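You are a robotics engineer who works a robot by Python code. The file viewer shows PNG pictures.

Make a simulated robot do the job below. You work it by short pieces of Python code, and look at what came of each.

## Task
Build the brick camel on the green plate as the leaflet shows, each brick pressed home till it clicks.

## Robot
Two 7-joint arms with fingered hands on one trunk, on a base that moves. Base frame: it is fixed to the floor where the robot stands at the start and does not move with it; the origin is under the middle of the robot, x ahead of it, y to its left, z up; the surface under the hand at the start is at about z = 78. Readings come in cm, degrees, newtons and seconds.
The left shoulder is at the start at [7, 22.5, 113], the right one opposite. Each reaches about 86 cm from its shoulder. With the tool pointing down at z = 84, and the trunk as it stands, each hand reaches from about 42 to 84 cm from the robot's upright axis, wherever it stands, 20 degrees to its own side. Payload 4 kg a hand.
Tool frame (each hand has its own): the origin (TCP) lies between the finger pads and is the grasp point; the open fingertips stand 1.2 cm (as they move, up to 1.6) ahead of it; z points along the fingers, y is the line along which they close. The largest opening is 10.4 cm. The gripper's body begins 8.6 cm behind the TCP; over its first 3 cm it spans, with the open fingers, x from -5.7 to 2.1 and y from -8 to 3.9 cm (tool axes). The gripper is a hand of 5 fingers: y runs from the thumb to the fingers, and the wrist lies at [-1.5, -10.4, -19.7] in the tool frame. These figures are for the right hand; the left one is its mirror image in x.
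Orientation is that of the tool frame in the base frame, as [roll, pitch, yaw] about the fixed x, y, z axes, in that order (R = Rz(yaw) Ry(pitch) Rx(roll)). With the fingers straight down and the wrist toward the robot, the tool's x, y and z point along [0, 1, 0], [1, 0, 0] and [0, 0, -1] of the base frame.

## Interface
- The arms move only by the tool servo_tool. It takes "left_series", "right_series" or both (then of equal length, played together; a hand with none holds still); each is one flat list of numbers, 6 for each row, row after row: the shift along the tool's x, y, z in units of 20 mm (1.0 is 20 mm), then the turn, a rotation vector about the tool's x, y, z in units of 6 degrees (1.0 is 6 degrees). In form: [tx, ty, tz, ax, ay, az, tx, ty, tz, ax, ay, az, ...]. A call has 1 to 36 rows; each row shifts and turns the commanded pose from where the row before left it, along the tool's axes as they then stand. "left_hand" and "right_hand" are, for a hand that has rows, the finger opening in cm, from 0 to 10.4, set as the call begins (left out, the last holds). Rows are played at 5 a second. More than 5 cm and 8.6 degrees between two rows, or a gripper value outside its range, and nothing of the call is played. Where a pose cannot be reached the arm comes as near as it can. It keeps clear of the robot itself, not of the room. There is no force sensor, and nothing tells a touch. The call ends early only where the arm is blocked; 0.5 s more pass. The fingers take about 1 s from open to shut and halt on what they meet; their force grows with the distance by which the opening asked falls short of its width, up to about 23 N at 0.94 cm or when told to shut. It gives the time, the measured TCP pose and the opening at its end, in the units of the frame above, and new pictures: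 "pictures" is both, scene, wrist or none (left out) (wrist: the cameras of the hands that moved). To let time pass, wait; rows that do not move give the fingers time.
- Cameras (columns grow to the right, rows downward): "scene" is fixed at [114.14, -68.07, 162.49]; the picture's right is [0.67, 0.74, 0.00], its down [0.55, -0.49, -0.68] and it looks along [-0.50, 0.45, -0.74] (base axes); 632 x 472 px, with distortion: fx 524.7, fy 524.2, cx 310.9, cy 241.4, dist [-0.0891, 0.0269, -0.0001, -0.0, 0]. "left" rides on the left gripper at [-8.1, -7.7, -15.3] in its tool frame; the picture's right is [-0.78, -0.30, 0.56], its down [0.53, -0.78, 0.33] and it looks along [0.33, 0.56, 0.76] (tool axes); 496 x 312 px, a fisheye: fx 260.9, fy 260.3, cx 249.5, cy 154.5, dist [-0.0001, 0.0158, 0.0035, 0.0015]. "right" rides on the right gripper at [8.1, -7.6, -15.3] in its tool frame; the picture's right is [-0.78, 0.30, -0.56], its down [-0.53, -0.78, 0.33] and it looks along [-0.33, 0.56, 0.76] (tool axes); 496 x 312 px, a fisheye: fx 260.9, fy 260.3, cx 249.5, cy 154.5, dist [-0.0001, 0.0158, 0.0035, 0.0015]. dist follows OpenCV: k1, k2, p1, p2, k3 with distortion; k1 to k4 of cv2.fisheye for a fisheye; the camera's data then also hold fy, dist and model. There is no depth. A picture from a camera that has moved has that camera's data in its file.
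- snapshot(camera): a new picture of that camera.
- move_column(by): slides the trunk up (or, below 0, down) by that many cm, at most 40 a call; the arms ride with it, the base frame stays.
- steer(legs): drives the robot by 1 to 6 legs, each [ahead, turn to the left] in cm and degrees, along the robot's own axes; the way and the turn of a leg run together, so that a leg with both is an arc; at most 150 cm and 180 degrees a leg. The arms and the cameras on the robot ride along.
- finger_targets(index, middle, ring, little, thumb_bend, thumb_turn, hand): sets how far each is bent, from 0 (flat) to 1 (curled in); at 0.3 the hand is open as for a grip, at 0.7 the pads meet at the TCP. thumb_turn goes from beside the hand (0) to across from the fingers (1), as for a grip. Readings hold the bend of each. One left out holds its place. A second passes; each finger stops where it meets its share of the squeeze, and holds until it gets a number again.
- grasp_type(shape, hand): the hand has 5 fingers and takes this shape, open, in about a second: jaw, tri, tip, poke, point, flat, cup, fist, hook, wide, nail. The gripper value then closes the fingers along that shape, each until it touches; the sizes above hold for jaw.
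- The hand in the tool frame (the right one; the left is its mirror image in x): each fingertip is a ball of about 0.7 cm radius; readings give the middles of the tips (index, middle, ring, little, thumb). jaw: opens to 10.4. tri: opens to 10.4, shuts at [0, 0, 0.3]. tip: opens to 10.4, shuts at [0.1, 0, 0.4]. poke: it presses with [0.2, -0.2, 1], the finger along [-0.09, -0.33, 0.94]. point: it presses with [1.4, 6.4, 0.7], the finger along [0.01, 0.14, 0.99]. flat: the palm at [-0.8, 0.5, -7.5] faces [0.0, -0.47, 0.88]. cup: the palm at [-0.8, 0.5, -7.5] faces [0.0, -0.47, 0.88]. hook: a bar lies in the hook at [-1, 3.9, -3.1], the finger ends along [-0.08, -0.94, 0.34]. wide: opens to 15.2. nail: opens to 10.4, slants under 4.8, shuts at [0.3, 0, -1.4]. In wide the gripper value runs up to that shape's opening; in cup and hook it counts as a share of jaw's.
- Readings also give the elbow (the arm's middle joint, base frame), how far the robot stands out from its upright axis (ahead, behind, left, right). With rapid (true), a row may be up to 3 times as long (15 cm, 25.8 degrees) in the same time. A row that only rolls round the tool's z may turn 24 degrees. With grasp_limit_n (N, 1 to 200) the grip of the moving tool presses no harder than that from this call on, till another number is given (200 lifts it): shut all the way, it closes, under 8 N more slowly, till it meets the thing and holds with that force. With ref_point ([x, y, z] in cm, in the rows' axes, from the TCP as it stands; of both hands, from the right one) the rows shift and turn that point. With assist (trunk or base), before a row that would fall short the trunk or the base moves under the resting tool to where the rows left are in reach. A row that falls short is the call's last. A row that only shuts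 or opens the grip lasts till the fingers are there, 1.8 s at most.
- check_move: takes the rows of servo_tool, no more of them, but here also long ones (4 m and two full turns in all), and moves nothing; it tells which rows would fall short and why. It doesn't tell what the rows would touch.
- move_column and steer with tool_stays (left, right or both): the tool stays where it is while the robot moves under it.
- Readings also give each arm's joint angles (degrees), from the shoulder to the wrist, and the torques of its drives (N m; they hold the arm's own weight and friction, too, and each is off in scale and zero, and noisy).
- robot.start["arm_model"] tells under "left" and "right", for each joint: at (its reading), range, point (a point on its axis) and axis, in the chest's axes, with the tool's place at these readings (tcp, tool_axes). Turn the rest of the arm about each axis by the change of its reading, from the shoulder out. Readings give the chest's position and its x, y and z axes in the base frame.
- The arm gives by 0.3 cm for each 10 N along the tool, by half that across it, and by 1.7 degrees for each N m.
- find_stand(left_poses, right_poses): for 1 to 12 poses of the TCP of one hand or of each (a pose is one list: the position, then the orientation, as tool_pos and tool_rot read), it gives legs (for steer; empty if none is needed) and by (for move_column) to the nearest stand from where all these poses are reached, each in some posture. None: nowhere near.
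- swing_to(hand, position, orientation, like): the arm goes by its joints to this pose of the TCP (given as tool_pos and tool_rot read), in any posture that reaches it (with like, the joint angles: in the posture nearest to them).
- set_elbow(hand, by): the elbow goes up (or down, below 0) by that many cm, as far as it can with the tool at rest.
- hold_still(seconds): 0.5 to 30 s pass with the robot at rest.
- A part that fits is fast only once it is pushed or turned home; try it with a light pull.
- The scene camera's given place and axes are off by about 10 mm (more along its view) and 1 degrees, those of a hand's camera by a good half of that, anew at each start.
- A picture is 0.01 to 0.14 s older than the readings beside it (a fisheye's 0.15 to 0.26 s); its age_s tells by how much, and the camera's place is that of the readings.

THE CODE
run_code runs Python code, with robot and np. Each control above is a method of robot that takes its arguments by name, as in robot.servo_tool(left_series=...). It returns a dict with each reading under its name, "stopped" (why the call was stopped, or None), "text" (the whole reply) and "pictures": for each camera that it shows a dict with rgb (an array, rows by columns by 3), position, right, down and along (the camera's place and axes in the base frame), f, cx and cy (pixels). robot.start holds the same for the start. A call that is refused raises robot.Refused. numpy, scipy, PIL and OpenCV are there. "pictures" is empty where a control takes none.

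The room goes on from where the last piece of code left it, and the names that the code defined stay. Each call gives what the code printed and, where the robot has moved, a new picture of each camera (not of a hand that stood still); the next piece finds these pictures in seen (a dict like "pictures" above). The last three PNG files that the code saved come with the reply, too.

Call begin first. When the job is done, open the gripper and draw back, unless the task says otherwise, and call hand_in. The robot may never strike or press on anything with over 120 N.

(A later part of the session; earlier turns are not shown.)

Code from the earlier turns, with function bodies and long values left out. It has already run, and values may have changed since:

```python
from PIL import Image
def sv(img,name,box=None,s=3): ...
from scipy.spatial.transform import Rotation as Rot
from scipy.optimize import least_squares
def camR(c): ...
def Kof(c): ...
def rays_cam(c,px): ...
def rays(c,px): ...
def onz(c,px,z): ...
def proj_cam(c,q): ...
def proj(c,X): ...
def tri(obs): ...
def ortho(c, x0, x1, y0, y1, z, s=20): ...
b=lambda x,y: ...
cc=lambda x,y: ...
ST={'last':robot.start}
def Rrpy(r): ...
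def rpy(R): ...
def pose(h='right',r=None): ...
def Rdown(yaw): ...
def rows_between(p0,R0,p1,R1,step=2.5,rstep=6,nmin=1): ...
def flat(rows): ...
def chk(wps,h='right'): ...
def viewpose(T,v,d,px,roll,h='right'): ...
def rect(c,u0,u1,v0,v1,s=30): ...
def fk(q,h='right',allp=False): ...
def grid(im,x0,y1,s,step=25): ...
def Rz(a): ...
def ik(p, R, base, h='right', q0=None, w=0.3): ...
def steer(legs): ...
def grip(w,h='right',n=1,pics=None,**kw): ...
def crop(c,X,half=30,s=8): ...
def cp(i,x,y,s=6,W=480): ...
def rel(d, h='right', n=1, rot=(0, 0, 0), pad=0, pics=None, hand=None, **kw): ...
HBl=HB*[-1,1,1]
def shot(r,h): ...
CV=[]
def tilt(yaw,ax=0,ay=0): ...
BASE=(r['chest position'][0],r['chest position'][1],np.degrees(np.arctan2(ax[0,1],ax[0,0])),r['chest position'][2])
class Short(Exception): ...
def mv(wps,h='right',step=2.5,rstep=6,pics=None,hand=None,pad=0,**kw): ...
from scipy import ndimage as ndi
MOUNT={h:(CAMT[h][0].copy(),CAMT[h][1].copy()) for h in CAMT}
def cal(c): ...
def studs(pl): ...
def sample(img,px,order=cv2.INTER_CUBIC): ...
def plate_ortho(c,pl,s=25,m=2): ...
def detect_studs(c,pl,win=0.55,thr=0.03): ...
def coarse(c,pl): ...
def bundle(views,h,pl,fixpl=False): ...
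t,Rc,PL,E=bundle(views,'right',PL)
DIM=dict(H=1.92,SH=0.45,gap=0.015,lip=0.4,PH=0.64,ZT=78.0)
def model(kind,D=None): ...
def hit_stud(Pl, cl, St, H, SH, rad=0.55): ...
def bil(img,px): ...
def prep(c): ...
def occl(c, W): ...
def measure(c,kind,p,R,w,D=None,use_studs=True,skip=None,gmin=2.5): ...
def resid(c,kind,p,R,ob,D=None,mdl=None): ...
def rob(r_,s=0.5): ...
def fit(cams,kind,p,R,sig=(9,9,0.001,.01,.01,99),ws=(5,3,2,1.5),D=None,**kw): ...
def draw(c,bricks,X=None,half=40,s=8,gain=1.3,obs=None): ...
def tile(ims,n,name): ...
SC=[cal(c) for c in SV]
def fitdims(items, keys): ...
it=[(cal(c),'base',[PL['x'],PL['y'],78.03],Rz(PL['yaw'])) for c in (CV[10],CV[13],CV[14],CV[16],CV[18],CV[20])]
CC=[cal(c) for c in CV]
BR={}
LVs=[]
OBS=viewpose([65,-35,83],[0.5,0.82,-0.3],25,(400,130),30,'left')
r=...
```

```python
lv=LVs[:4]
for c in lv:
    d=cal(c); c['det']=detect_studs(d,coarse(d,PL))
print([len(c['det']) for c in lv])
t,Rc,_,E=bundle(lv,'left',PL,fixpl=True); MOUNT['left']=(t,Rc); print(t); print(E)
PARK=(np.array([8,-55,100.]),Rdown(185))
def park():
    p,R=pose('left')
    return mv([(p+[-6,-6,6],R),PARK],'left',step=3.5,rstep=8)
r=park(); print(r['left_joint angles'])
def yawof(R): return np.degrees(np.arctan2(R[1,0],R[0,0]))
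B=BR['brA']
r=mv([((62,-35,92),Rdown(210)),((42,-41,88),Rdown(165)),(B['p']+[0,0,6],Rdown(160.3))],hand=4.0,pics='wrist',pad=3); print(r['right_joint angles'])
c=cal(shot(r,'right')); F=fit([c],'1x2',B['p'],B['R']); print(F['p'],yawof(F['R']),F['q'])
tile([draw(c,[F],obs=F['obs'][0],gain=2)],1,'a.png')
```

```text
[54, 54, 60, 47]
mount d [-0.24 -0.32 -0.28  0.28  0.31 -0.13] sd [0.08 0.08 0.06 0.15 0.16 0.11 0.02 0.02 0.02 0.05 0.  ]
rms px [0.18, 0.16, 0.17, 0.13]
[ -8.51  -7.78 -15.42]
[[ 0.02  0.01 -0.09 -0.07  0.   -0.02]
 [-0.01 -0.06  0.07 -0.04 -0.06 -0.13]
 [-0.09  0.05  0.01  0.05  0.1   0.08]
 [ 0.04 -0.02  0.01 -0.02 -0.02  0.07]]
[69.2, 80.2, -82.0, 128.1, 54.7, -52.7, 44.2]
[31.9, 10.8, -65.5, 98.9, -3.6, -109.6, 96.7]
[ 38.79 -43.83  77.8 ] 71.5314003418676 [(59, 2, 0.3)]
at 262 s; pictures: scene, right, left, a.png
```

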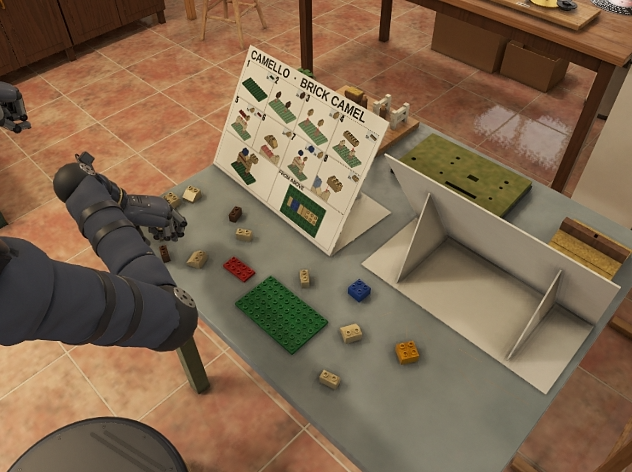

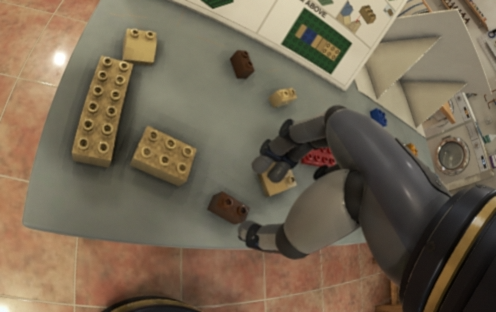

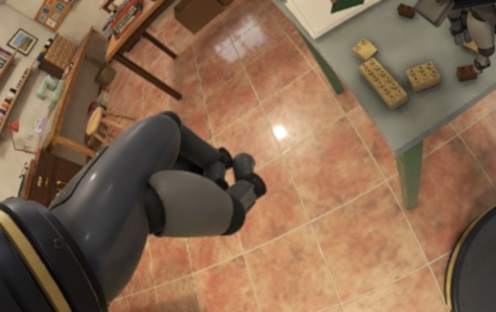

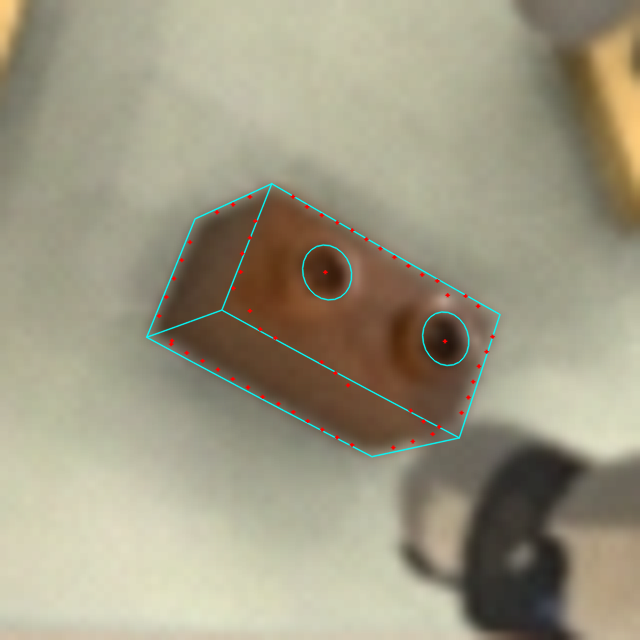

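```python
def finger_occ(c,r,h='right'):
    tips=np.array(r[h+'_fingertips']); o=[]
    for k in np.arange(0,4.1,0.5):
        o.append((tips[4]+k*np.array([0,-0.25,-0.97]),1.05+0.03*k))
        for i in (0,1): o.append((tips[i]+k*np.array([0,0.35,-0.94]),0.85))
    return o
def occ_world(r,h='right'):
    p,R=pose(h,r); return [(R@q+p,rad) for q,rad in finger_occ(None,r,h)]
def look(r=None,h='right'):
    if r is None: r=rel([0,0,0],h,pics='wrist')
    c=cal(shot(r,h)); c['occ']=occ_world(r,'right'); c['r']=r; return c
def intool(F,c): return c['tR'].T@(F['p']-c['tp']),c['tR'].T@F['R']
r=mv([(F['p']+[0,0,3.8],Rdown(161))],step=1.2,pics='wrist',pad=2); c=look(r); F=fit([c],'1x2',F['p'],F['R']); print(F['p'],yawof(F['R']),F['q'])
r=mv([(F['p']+[0,0,1.7],Rdown(yawof(F['R'])+90))],step=0.8,pics='wrist',pad=2); c=look(r); F=fit([c],'1x2',F['p'],F['R']); print(F['p'],yawof(F['R']),F['q'],intool(F,c)[0],rpy(c['tR']),r['right_joint angles'])
tile([draw(c,[F],obs=F['obs'][0],gain=2,half=50)],1,'a.png')
```

```text
[ 39.03 -43.68  77.8 ] 69.88746553113391 [(54, 2, 0.27)]
[ 38.95 -43.69  77.8 ] 70.39949336975616 [(71, 2, 0.22)] [0.04 0.03 1.59] [-179.8    0.   160.2] [29.8, 10.4, -67.4, 92.3, -5.0, -103.0, 99.8]
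at 264 s; pictures: scene, right, a.png
```

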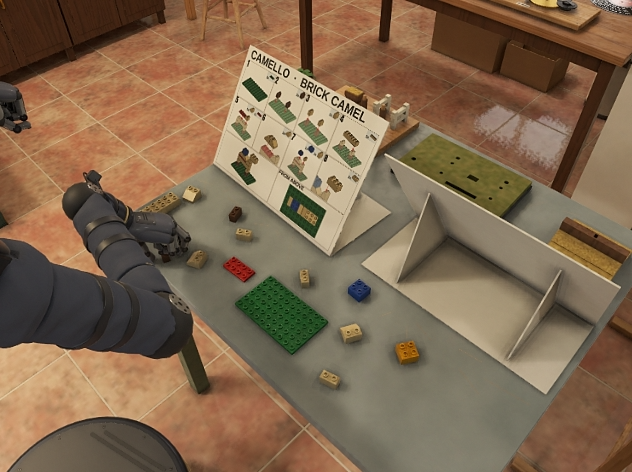

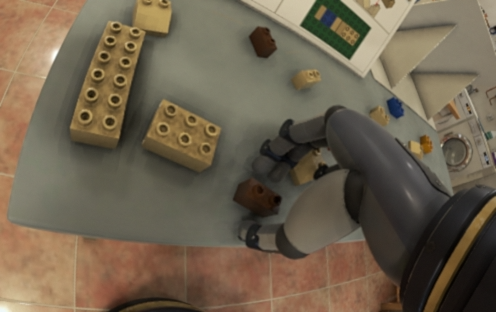

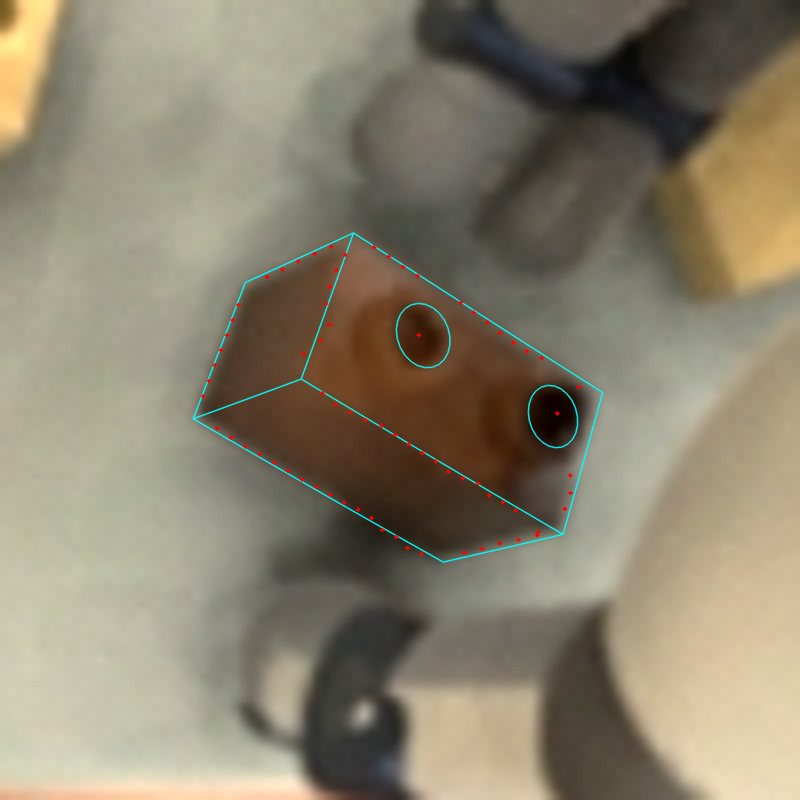

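```python
ims=[]
r=grip(2.4,n=2)
r=grip(0,n=5,pics='wrist',grasp_limit_n=6); print(r['right_gripper_width'],r['right_fingertips'])
c=look(r); F=fit([c],'1x2',F['p'],F['R']); print(F['q'],intool(F,c)[0],rpy(intool(F,c)[1])); ims.append(draw(c,[F],obs=F['obs'][0],gain=2,half=45,s=6))
r=grip(0,n=4,pics='wrist',grasp_limit_n=200); print(r['right_gripper_width'],r['right_fingertips'])
c=look(r); F=fit([c],'1x2',F['p'],F['R']); print(F['q'],intool(F,c)[0],rpy(intool(F,c)[1])); ims.append(draw(c,[F],obs=F['obs'][0],gain=2,half=45,s=6))
HELD=intool(F,c)
r=rel([0,0,3],n=4,pad=2,pics='wrist'); c=look(r); print(r['right_gripper_width'],r['right_fingertips'])
F=fit([c],'1x2',c['tp']+c['tR']@HELD[0],c['tR']@HELD[1],sig=(1,1,.05,3,3,9)); print(F['q'],intool(F,c)[0],rpy(intool(F,c)[1])); ims.append(draw(c,[F],obs=F['obs'][0],gain=2,half=45,s=6))
tile(ims,3,'a.png')
```

```text
1.16 [[0.89, 1.27, 0.42], [-0.91, 1.28, 0.35], [-2.51, -0.52, -6.42], [-3.71, -0.74, -6.96], [-0.02, -1.4, 0.29]]
[(40, 2, 0.15)] [-0.03  0.02  1.61] [179.89   0.19  86.11]
0.92 [[0.87, 1.12, 0.42], [-0.79, 1.22, 0.38], [-2.39, -0.43, -6.5], [-3.71, -0.47, -7.04], [0.02, -1.35, 0.27]]
[(38, 1, 0.08)] [-0.03  0.05  1.62] [179.89   0.19  86.9 ]
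0.91 [[0.87, 1.12, 0.42], [-0.79, 1.22, 0.38], [-2.39, -0.43, -6.5], [-3.71, -0.47, -7.04], [0.02, -1.35, 0.27]]
[(38, 2, 0.13)] [-0.05  0.05  1.63] [178.63  -0.27  87.32]
at 270 s; pictures: scene, right, a.png
```

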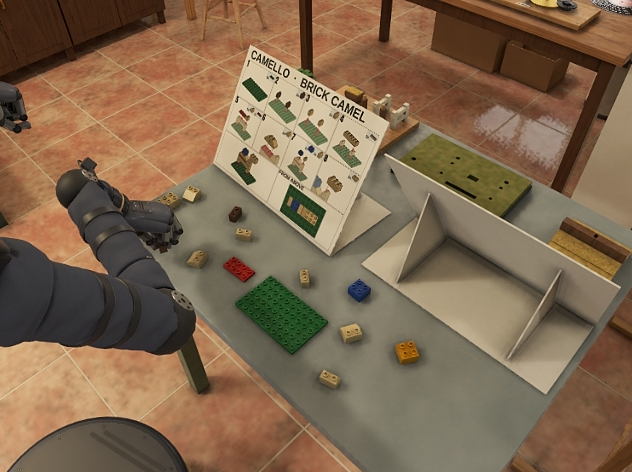

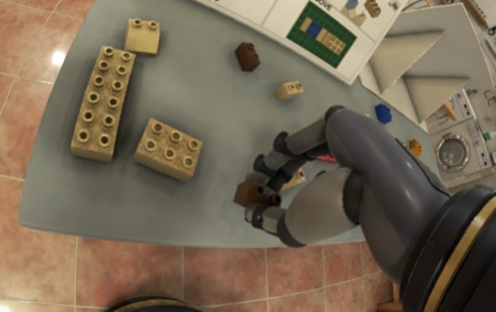

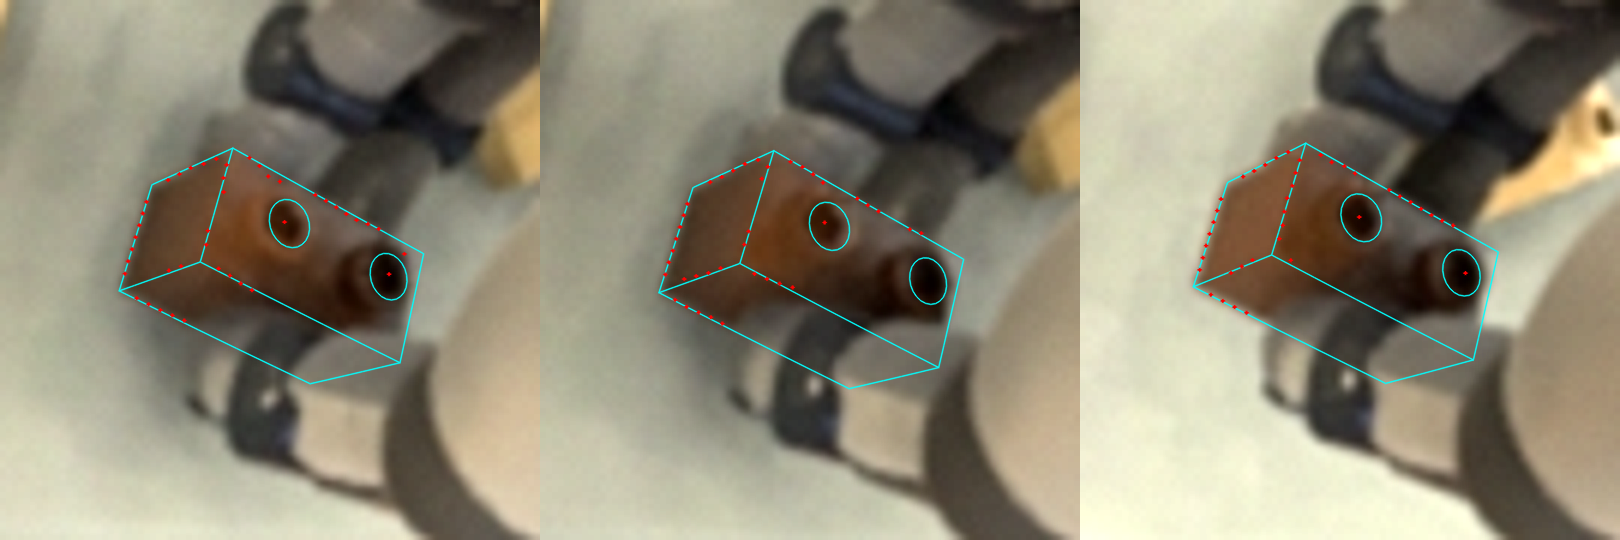

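```python
HELD=intool(F,c)
PP=np.array([PL['x'],PL['y'],77.79]); PR=Rz(PL['yaw']); ZP=77.79+0.64
BUILT=[dict(kind='base',p=PP,R=PR,name='base')]
def target(kind,xl,zl,flip=False): return dict(kind=kind,p=PP+PR@[xl,0,0.64+zl],R=PR@Rz(180 if flip else 0),col=(255,255,0))
SYM={'1x2':2,'2x6':2,'2x3':2,'2x2':4,'red':2,'slope':1}
def tool_for(T,held,yaw_near,dz=0):
    best=None
    for k in range(SYM[T['kind']]):
        Rt=T['R']@Rz(360*k/SYM[T['kind']])@held[1].T; d=abs((yawof(Rt)-yaw_near+180)%360-180)
        if best is None or d<best[0]: best=(d,Rt)
    Rt=best[1]; return T['p']+[0,0,dz]-Rt@held[0],Rt
def boxhit(c,W,B,m=0.06):
    Vx,Ed,St,H=model(B['kind']); cl=B['R'].T@(np.array(c['position'])-B['p']); Q=(W-B['p'])@B['R']; d=Q-cl
    t0=np.zeros(len(W)); t1=np.ones(len(W))+B.get('behind',0)/np.linalg.norm(d,axis=1); pl={}
    for i,j,n1,n2 in Ed:
        for n in (n1,n2): pl[tuple(n.round(3))]=(n,n@Vx[i])
    for n,o in pl.values():
        den=d@n; num=o+m-n@cl; t=num/np.where(abs(den)<1e-9,1e-9,den)
        t0=np.where(den<0,np.maximum(t0,t),t0); t1=np.where(den>=0,np.minimum(t1,t),t1)
    hit=t0<t1
    for z in (H+0.15,H+0.45):
        t=(z-cl[2])/d[:,2]; P_=cl+d*t[:,None]
        hit|=(t<1.0)&(t>0)&(np.linalg.norm(P_[:,None,:2]-St[None,:,:2],axis=2)<0.55).any(1)
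    return hit
_occl0=occl
def occl(c,W):
    o=np.zeros(len(W),bool); cp_=np.array(c['position']); d=W-cp_; L=np.linalg.norm(d,axis=1); d=d/L[:,None]
    if c.get('occ'):
        Q=np.array([q for q,_ in c['occ']])-cp_; rad=np.array([x for _,x in c['occ']]); t=d@Q.T
        o|=(((Q**2).sum(1)-t**2<rad**2)&(t<L[:,None])).any(1)
    for B in c.get('boxes',[]): o|=boxhit(c,W,B)
    return o
def moved(c,dp,dR,o):
    d=dict(c); d['position']=o+dR@(np.array(c['position'])-o)+dp; R=dR@camR(c); d['right'],d['down'],d['along']=R.T
    d['tp']=o+dR@(c['tp']-o)+dp; d['tR']=dR@c['tR']; return d
def locate(c,parts=None,extra=[],ws=(4,2,1.5),sig=(.3,.3,.15,.3,.3,1.5)):
    # re-express the camera so that the plate and the built bricks stand at their nominal places
    parts=parts or BUILT; prep(c); x=np.zeros(6); o=PP.copy(); md=[model(B['kind']) for B in parts]
    mk=lambda x:moved(c,x[:3],Rot.from_rotvec(np.radians(x[3:])).as_matrix(),o)
    for w in ws:
        d=mk(x); obs=[]
        for B in parts:
            d['boxes']=[A for A in BUILT+extra if A is not B]; obs.append(measure(d,B['kind'],B['p'],B['R'],w))
        def f(x):
            d=mk(x); return np.concatenate([rob(resid(d,B['kind'],B['p'],B['R'],ob,mdl=m_),w/3)/0.5 for B,ob,m_ in zip(parts,obs,md)]+[x/np.array(sig)])
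        s=least_squares(f,x,x_scale=[.1,.1,.1,1,1,1]); x=s.x
    d=mk(x); d['boxes']=list(BUILT); d['corr']=x; d['lobs']=(np.vstack([ob[0] for ob in obs]),np.vstack([ob[1] for ob in obs]))
    d['lq']=(len(d['lobs'][0]),len(d['lobs'][1]),round(float(np.median(np.abs(s.fun[:-6]))/2),2)); return d
def observe(OB=None):
    OB=OB or OBS
    return mv([(OB[0]+[-8,-6,7],OB[1]),OB],'left',step=3,rstep=8,pad=2)
T=target('1x2',-5.6,0)
p,R=tool_for(T,HELD,273,1.5)
r=mv([((41,-42,87),Rdown(175)),(p+[0,0,5],R),(p,R)],pad=2); print(r['right_joint angles'])
r=observe()
def both():
    r=robot.servo_tool(left_series=[0.0]*6,right_series=[0.0]*6,pictures='wrist'); ST['last']=r
    return look(r,'right'),look(r,'left')
def heldpose(c,kind,held): return dict(kind=kind,p=c['tp']+c['tR']@held[0],R=c['tR']@held[1])
cr,cl=both(); Hb=heldpose(cr,'1x2',HELD)
dr=locate(cr,extra=[Hb]); dl=locate(cl,extra=[Hb]); print(dr['corr'],dr['lq'],dl['corr'],dl['lq'])
Hb=heldpose(dr,'1x2',HELD)
tile([draw(dr,[Hb]+BUILT,X=PP+[-3,0,0],half=100,s=4,obs=dr['lobs'],gain=1.6),draw(dl,[Hb]+BUILT,X=PP+[-1,0,1],half=100,s=4,obs=dl['lobs'])],2,'a.png')
```

```text
[44.2, 61.0, -72.1, 89.5, 104.2, -44.7, -62.5]
  err [-0.27  0.18 -0.29] [-0.18  0.39  0.36]
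[ 0.05 -0.07  0.08 -0.16  0.08 -0.02] (179, 34, 0.34) [-0.03  0.57 -0.23 -0.22 -0.08 -0.01] (150, 0, 0.13)
at 279 s; pictures: scene, right, left, a.png
```

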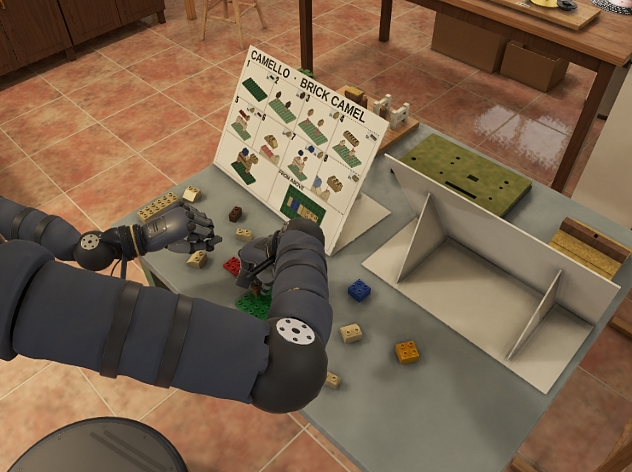

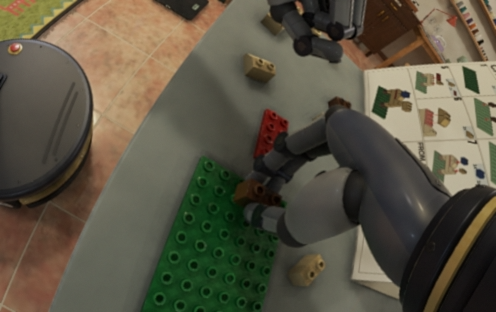

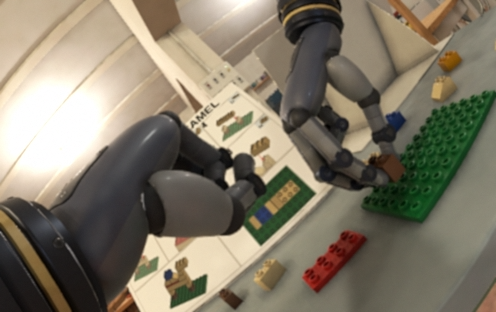

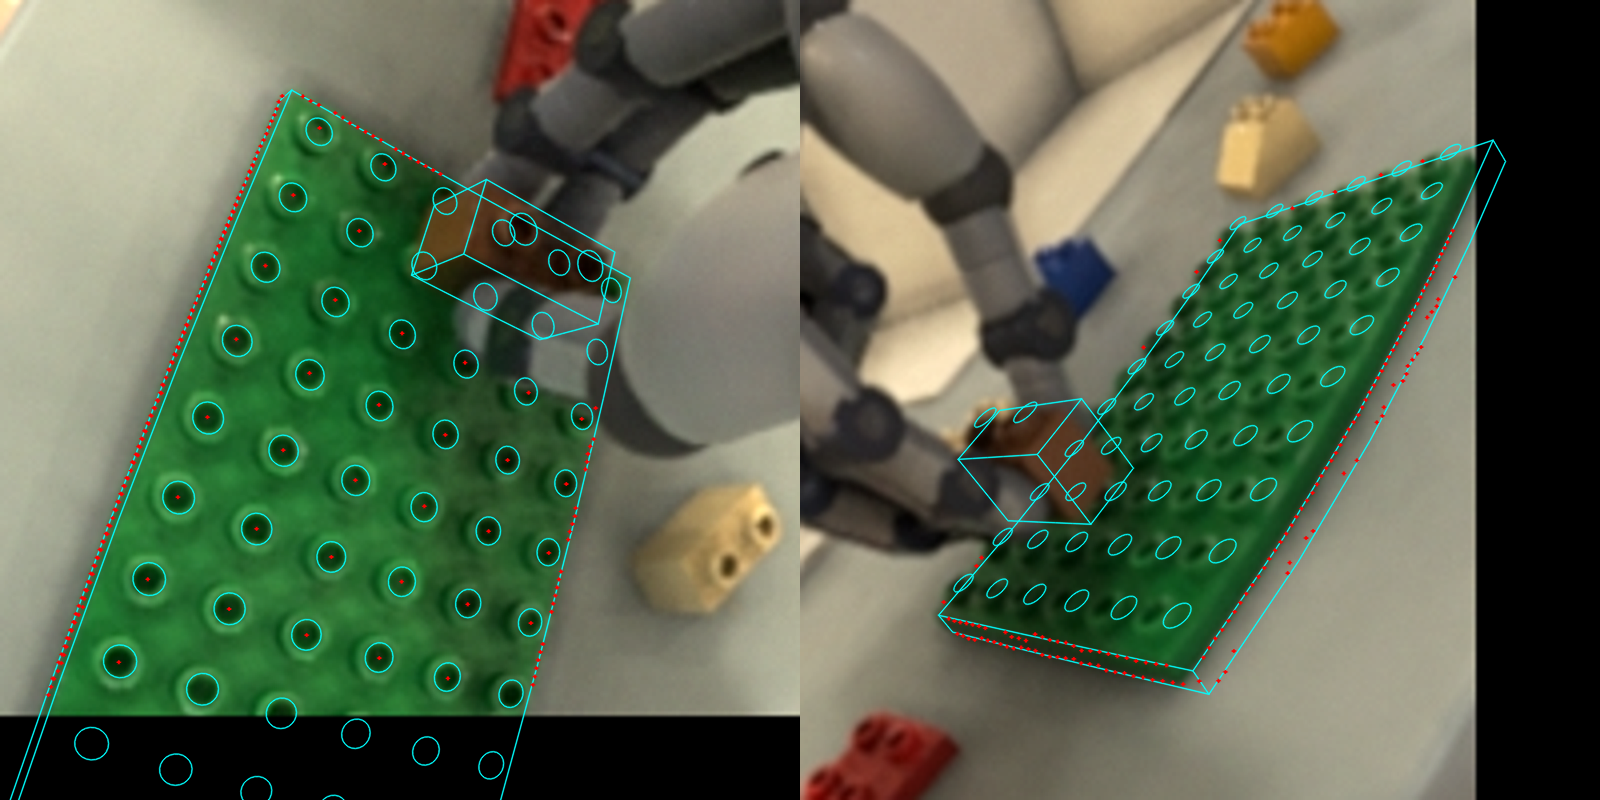

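```python
Hb=heldpose(dr,'1x2',HELD)
tile([draw(cl,[Hb]+BUILT,X=PP+[-1,0,1],half=80,s=9),draw(cl,[],X=PP+[-1,0,1],half=80,s=9)],1,'a.png')
Image.open('a.png').crop((0,0,1440,1440)).save('b.png'); Image.open('a.png').crop((0,1440,1440,2880)).save('a.png')
```

```text
at 279 s; pictures: b.png, a.png
```

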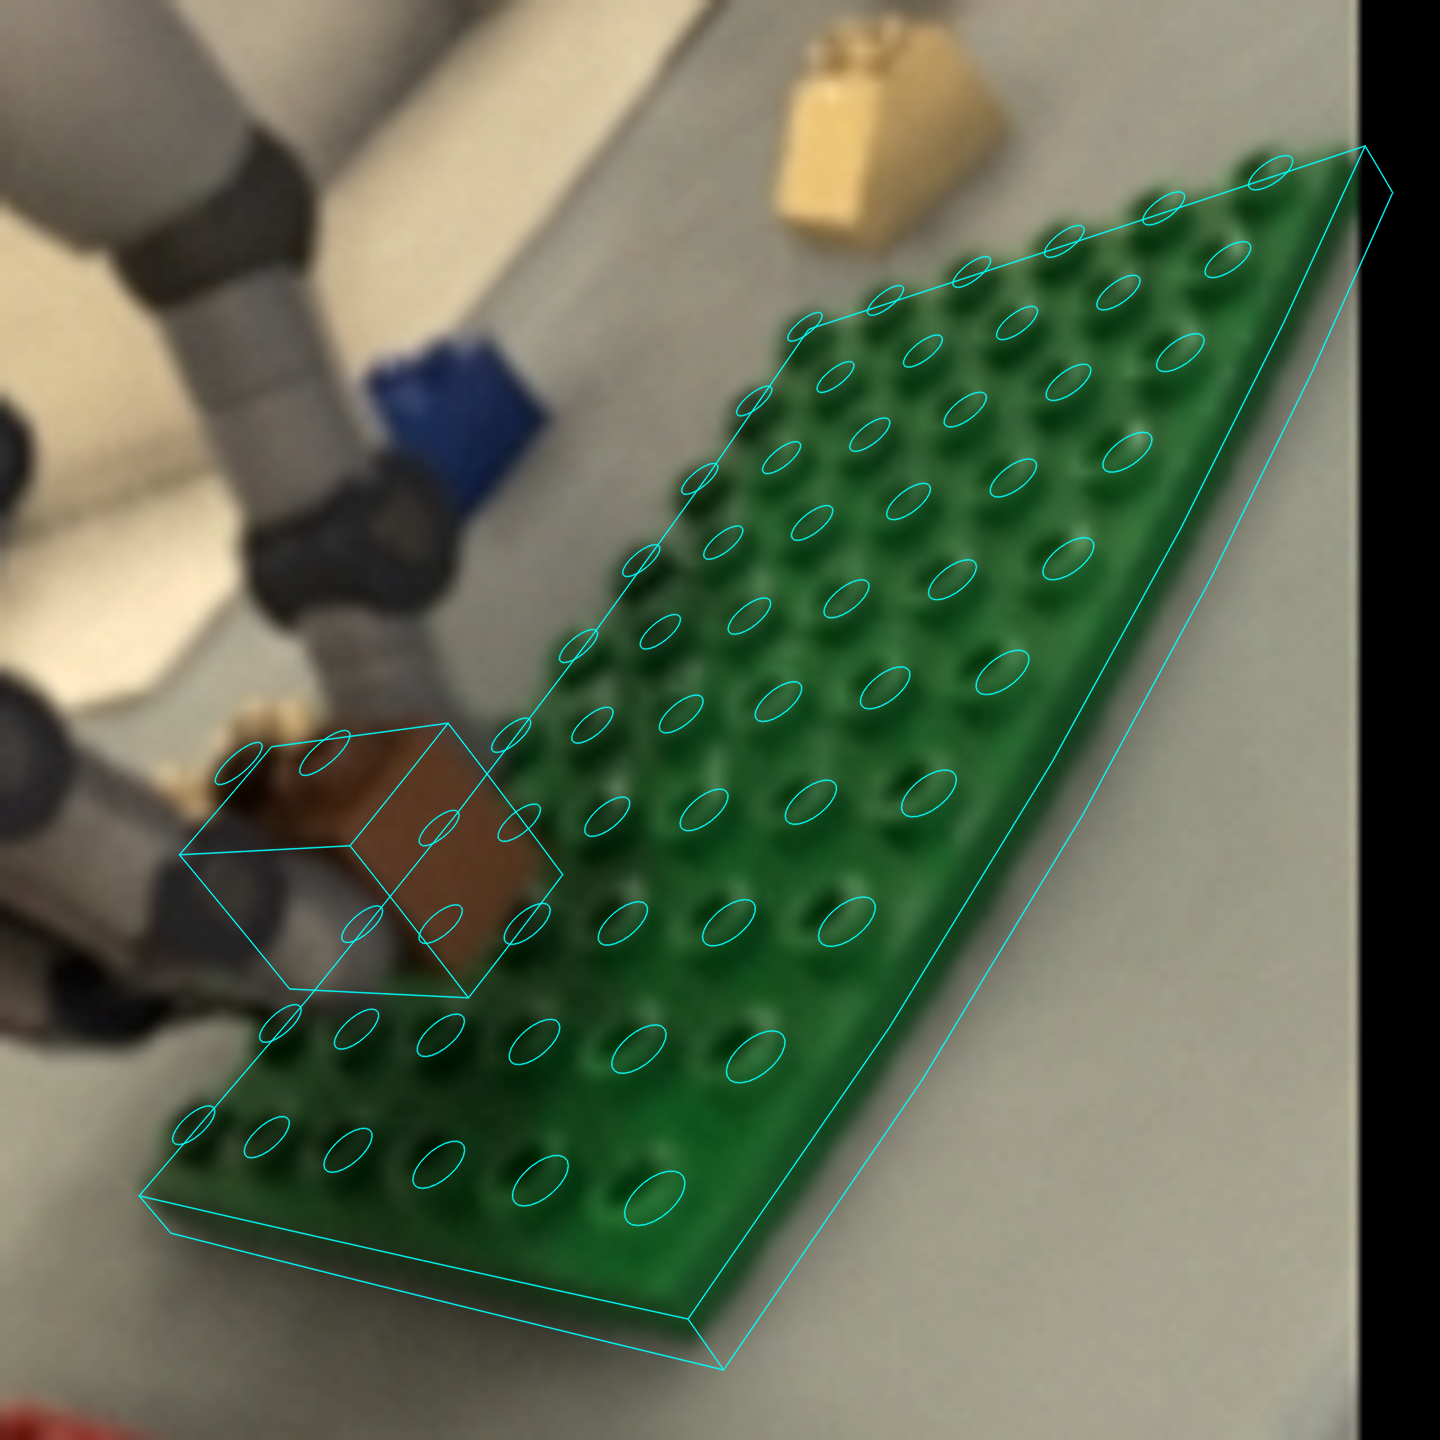

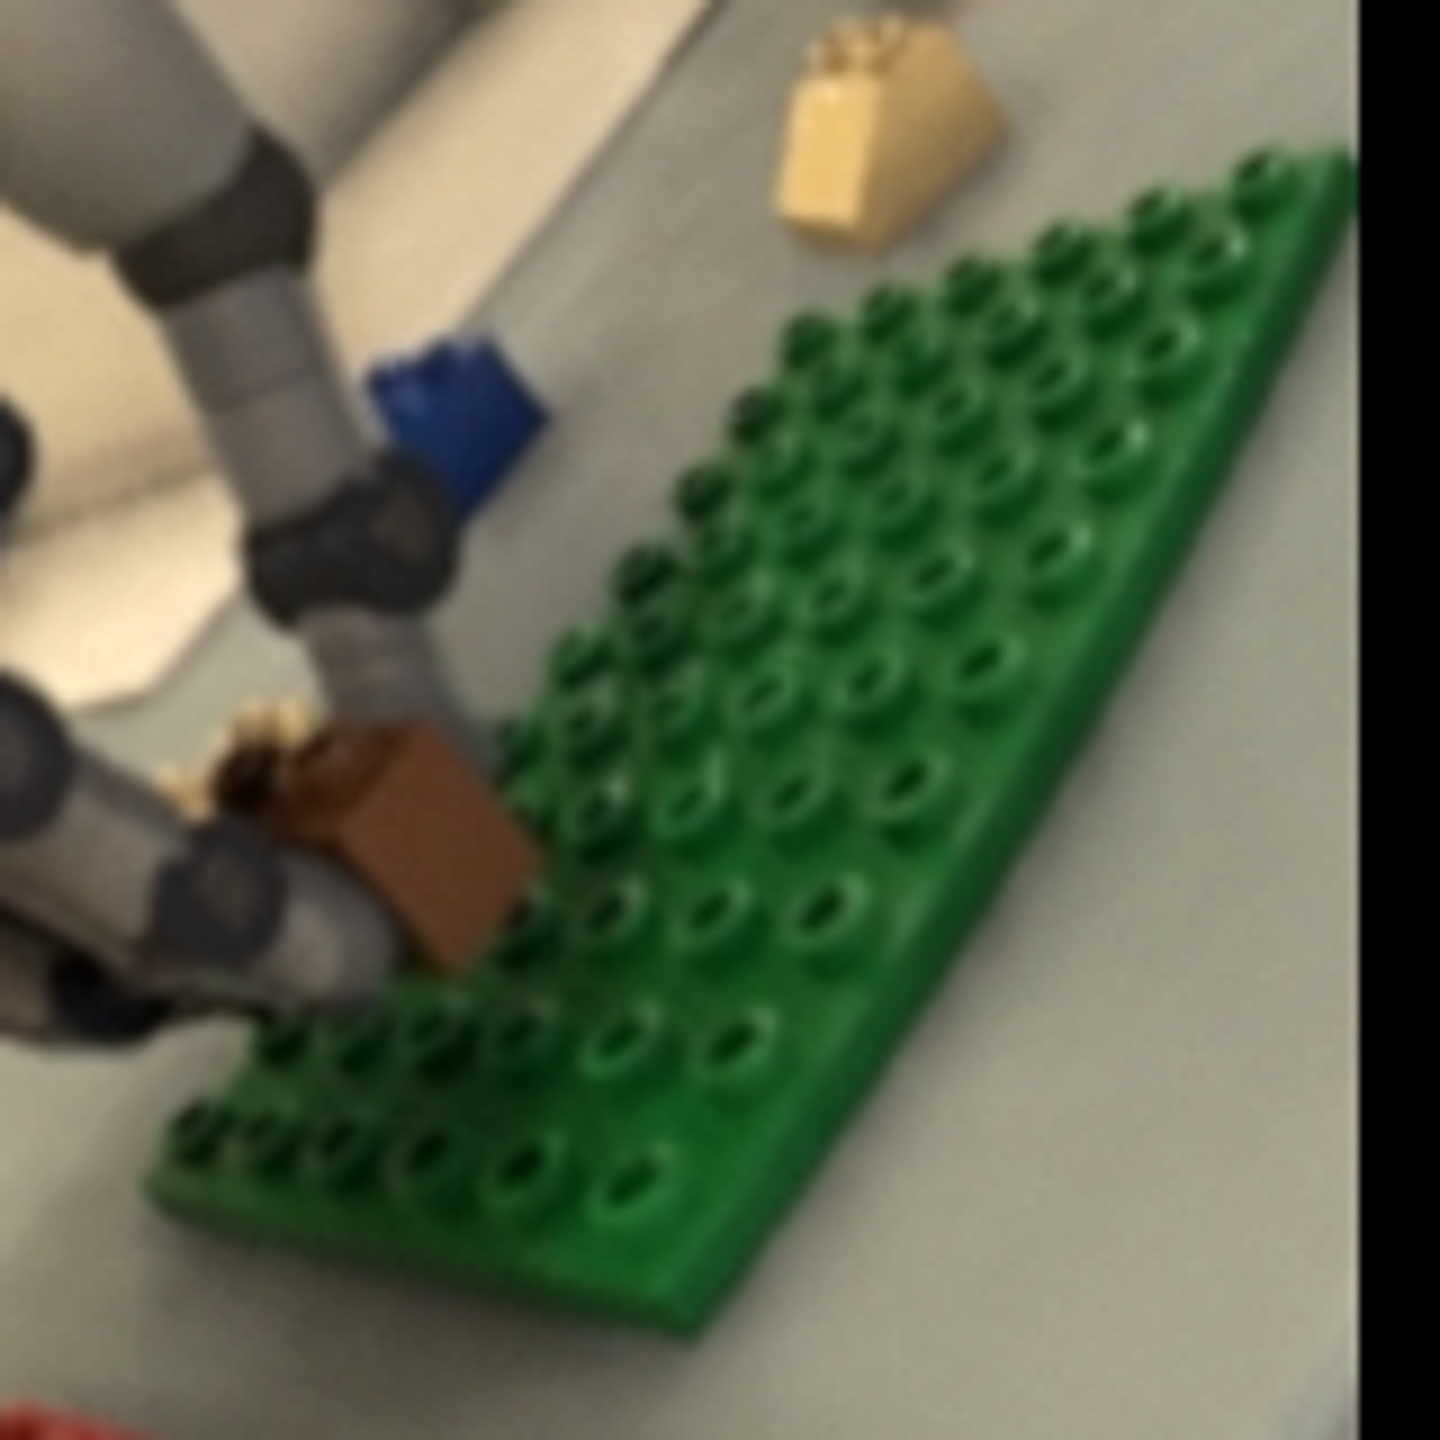

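```python
import types
co=measure.__code__
measure.__code__=co.replace(co_consts=tuple(0.3 if k==0.45 else k for k in co.co_consts))
DIM.update(BH=0.48,ZT=77.95)
def setplate():
    global PP,ZP
    ZP=78.88-DIM['SH']; PP=np.array([PL['x'],PL['y'],ZP-DIM['BH']]); BUILT[0]['p']=PP
setplate()
def target(kind,xl,zl,flip=False): return dict(kind=kind,p=PP+PR@[xl,0,DIM['BH']+zl],R=PR@Rz(180 if flip else 0),col=(255,255,0))
dl=locate(cl,extra=[Hb],ws=(3,2,1.5)); print(dl['corr'],dl['lq'])
l5=locate(cal(LVs[5]),ws=(3,2,1.5)); l4=locate(cal(LVs[4]),ws=(3,2,1.5)); print(l5['corr'],l5['lq'],l4['corr'],l4['lq'])
r4=locate(cal(CV[14]),ws=(3,2,1.5)); r1=locate(cal(CV[11]),ws=(3,2,1.5))
for d in (l4,l5,r4,r1): d['boxes']=[]
Fs,D=fitdims([(d,'base',PP,PR) for d in (l4,l5,r4,r1)],['SH','BH','gap'])
tile([draw(dl,[Hb]+BUILT,X=PP+[-1,0,1],half=80,s=9,obs=dl['lobs'])],1,'a.png')
```

```text
[-0.02 -0.19 -0.08  0.62 -0.04  0.03] (194, 53, 0.27)
[-0.11 -0.   -0.16  0.6   0.03  0.28] (202, 60, 0.24) [ 0.   -0.12 -0.1   0.38  0.08  0.02] (248, 60, 0.21)
{'SH': np.float64(0.492), 'BH': np.float64(0.54), 'gap': np.float64(0.044)} [0.01 0.01 0.  ]
base [ 66.59 -35.19  77.84] [ 0.05 -0.1   3.45] [(238, 60, 0.12)]
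base [ 66.6  -35.17  77.84] [-0.11 -0.07  3.43] [(200, 60, 0.13)]
base [ 66.58 -35.22  77.89] [ 0.16 -0.01  3.52] [(252, 59, 0.1)]
base [ 66.56 -35.23  77.93] [0.24 0.1  3.54] [(256, 57, 0.17)]
at 279 s; pictures: a.png
```

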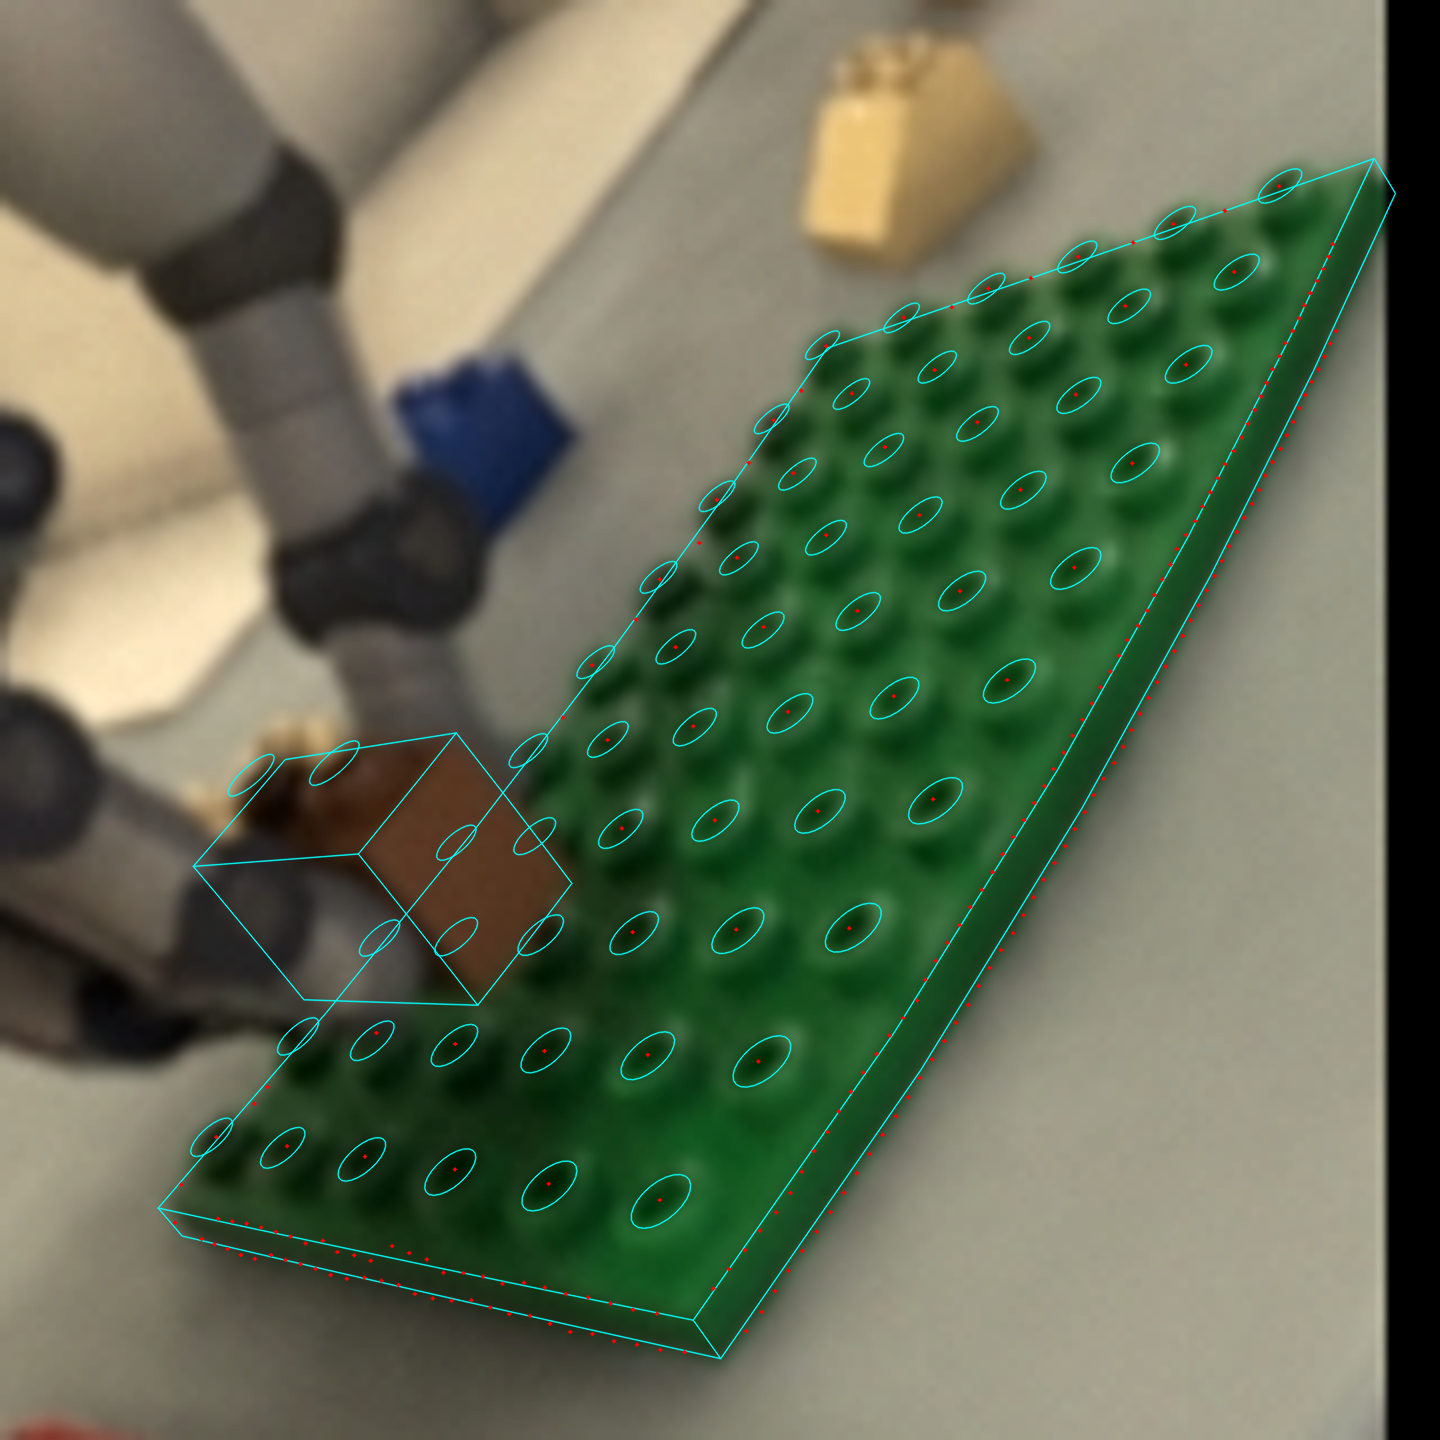

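```python
GAM=[2.2]
def bil(img,px):
    I=np.stack([ndi.map_coordinates(img[...,k],[px[...,1],px[...,0]],order=3,prefilter=False,mode='nearest') for k in range(3)],-1).clip(0)+2
    m=I.mean(axis=(1,2),keepdims=True); g=GAM[0]
    return m*(I/m)**g/g
for g in (1.0,1.6,2.2):
    GAM[0]=g
    import io,contextlib
    buf=io.StringIO()
    with contextlib.redirect_stdout(buf):
        fitdims([(d,'base',PP,PR) for d in (l4,l5,r4,r1)],['SH','BH','gap'])
        fitdims([(c,'2x6',[26.1,-37.4,77.9],Rz(93.6)) for c in SC[1:5]]+[(c,'2x3',[32.4,-40.3,77.9],Rz(-10.2)) for c in SC[1:5]],['H','SH','gap'])
    print(g,[l for l in buf.getvalue().split('\n') if l.startswith('{')])
for c,d in ((LVs[4],l4),(LVs[5],l5)): c['det']=d['lobs'][1][:,:3]
t,Rc,_,E=bundle(LVs,'left',PL,fixpl=True); MOUNT['left']=(t,Rc); print(t); print(E)
```

```text
1.0 ["{'SH': np.float64(0.492), 'BH': np.float64(0.54), 'gap': np.float64(0.044)} [0.01 0.01 0.  ]", "{'H': np.float64(1.798), 'SH': np.float64(0.457), 'gap': np.float64(0.005)} [0.02 0.01 0.  ]"]
1.6 ["{'SH': np.float64(0.459), 'BH': np.float64(0.61), 'gap': np.float64(0.025)} [0.01 0.01 0.  ]", "{'H': np.float64(1.781), 'SH': np.float64(0.465), 'gap': np.float64(0.02)} [0.02 0.01 0.  ]"]
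2.2 ["{'SH': np.float64(0.434), 'BH': np.float64(0.665), 'gap': np.float64(0.007)} [0.01 0.01 0.  ]", "{'H': np.float64(1.756), 'SH': np.float64(0.47), 'gap': np.float64(0.034)} [0.02 0.01 0.  ]"]
mount d [-0.12 -0.18  0.03  0.15 -0.36  0.07] sd [0.06 0.05 0.05 0.1  0.11 0.08 0.02 0.02 0.02 0.05 0.  ]
rms px [0.2, 0.16, 0.16, 0.13, 0.11, 0.17]
[ -8.63  -7.96 -15.39]
[[ 0.04  0.05 -0.1  -0.13 -0.01  0.03]
 [ 0.03 -0.01  0.04 -0.11 -0.03 -0.11]
 [-0.09  0.09  0.01  0.05  0.06  0.12]
 [ 0.05  0.03  0.03 -0.05 -0.06  0.01]
 [ 0.03 -0.07 -0.06  0.01  0.04 -0.03]
 [-0.11 -0.1  -0.07  0.18  0.05  0.08]]
at 279 s; pictures: none, as the robot has not moved
```

```python
GAM[0]=1.8; DIM.update(BH=0.64,ZT=77.79,gap=0.015); setplate()
l5=locate(cal(LVs[5]),ws=(3,2,1.5)); l4=locate(cal(LVs[4]),ws=(3,2,1.5))
it=[(d,BR[n]['kind'],BR[n]['p'],BR[n]['R']) for d in (l4,l5) for n in ('tA','tB','red')]
Fs,D=fitdims(it,['H','PH'])
cl=look(cl['r'],'left')
def align(kind,held,T,cams=None,show='a.png',sig=(.3,.3,.3,3,3,5),half=45):
    cr,cl=cams or both(); Hb=heldpose(cr,kind,held)
    dr=locate(cr,extra=[Hb],ws=(3,2,1.5)); dl=locate(cl,extra=[Hb],ws=(3,2,1.5))
    Hb=heldpose(dr,kind,held); F=fit([dr,dl],kind,Hb['p'],Hb['R'],sig=sig,ws=(3,2,1.5))
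    Rs=min([T['R']@Rz(360*k/SYM[kind]) for k in range(SYM[kind])],key=lambda Q:Rot.from_matrix(Q@F['R'].T).magnitude())
    e=PR.T@(F['p']-T['p']); er=PR.T@np.degrees(Rot.from_matrix(F['R']@Rs.T).as_rotvec())
    print('off',e.round(3),'rot',er,'sd',F['sd'].round(2),F['q'],'| loc',dr['lq'],dl['lq'],'| intool',intool(F,dr)[0],'tcp',cr['tp'],'w',cr['r']['right_gripper_width'])
    if show: tile([draw(d,[F],half=half,s=7,gain=1.7,obs=o) for d,o in zip((dr,dl),F['obs'])],2,show)
    F.update(e=e,er=er,held=intool(F,dr),dr=dr,dl=dl); return F
T=target('1x2',-5.6,0)
A=align('1x2',HELD,T,(cr,cl))
tile([draw(c,[F],half=35,s=6,obs=F['obs'][0]) for (c,_,_,_),F in zip(it,Fs)],3,'b.png')
```

```text
{'H': np.float64(1.899), 'PH': np.float64(0.617)} [0.02 0.01]
1x2 [ 46.09 -28.32  77.74] [ -0.05   0.01 125.03] [(41, 2, 0.15)]
1x2 [ 64.13 -26.01  77.41] [ 0.11 -0.03 53.85] [(37, 2, 0.32)]
red [ 52.46 -34.64  77.81] [ 0.14 -0.06  6.6 ] [(93, 8, 0.07)]
1x2 [ 46.11 -28.4   77.81] [ -0.01  -0.02 124.45] [(40, 2, 0.17)]
1x2 [ 64.23 -25.85  77.49] [ 0.05 -0.08 53.93] [(33, 1, 0.28)]
red [ 52.47 -34.67  77.84] [0.18 0.07 6.73] [(89, 8, 0.08)]
off [ 0.19 -0.04  1.76] rot [-0.69 -1.   -0.91] sd [0.02 0.02 0.02 0.65 0.72 0.73] [(43, 1, 0.19), (34, 0, 0.21)] | loc (178, 34, 0.2) (192, 53, 0.14) | intool [ 0.03 -0.03  1.57] tcp [ 61.11 -35.5   81.75] w 0.87
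at 279 s; pictures: a.png, b.png
```

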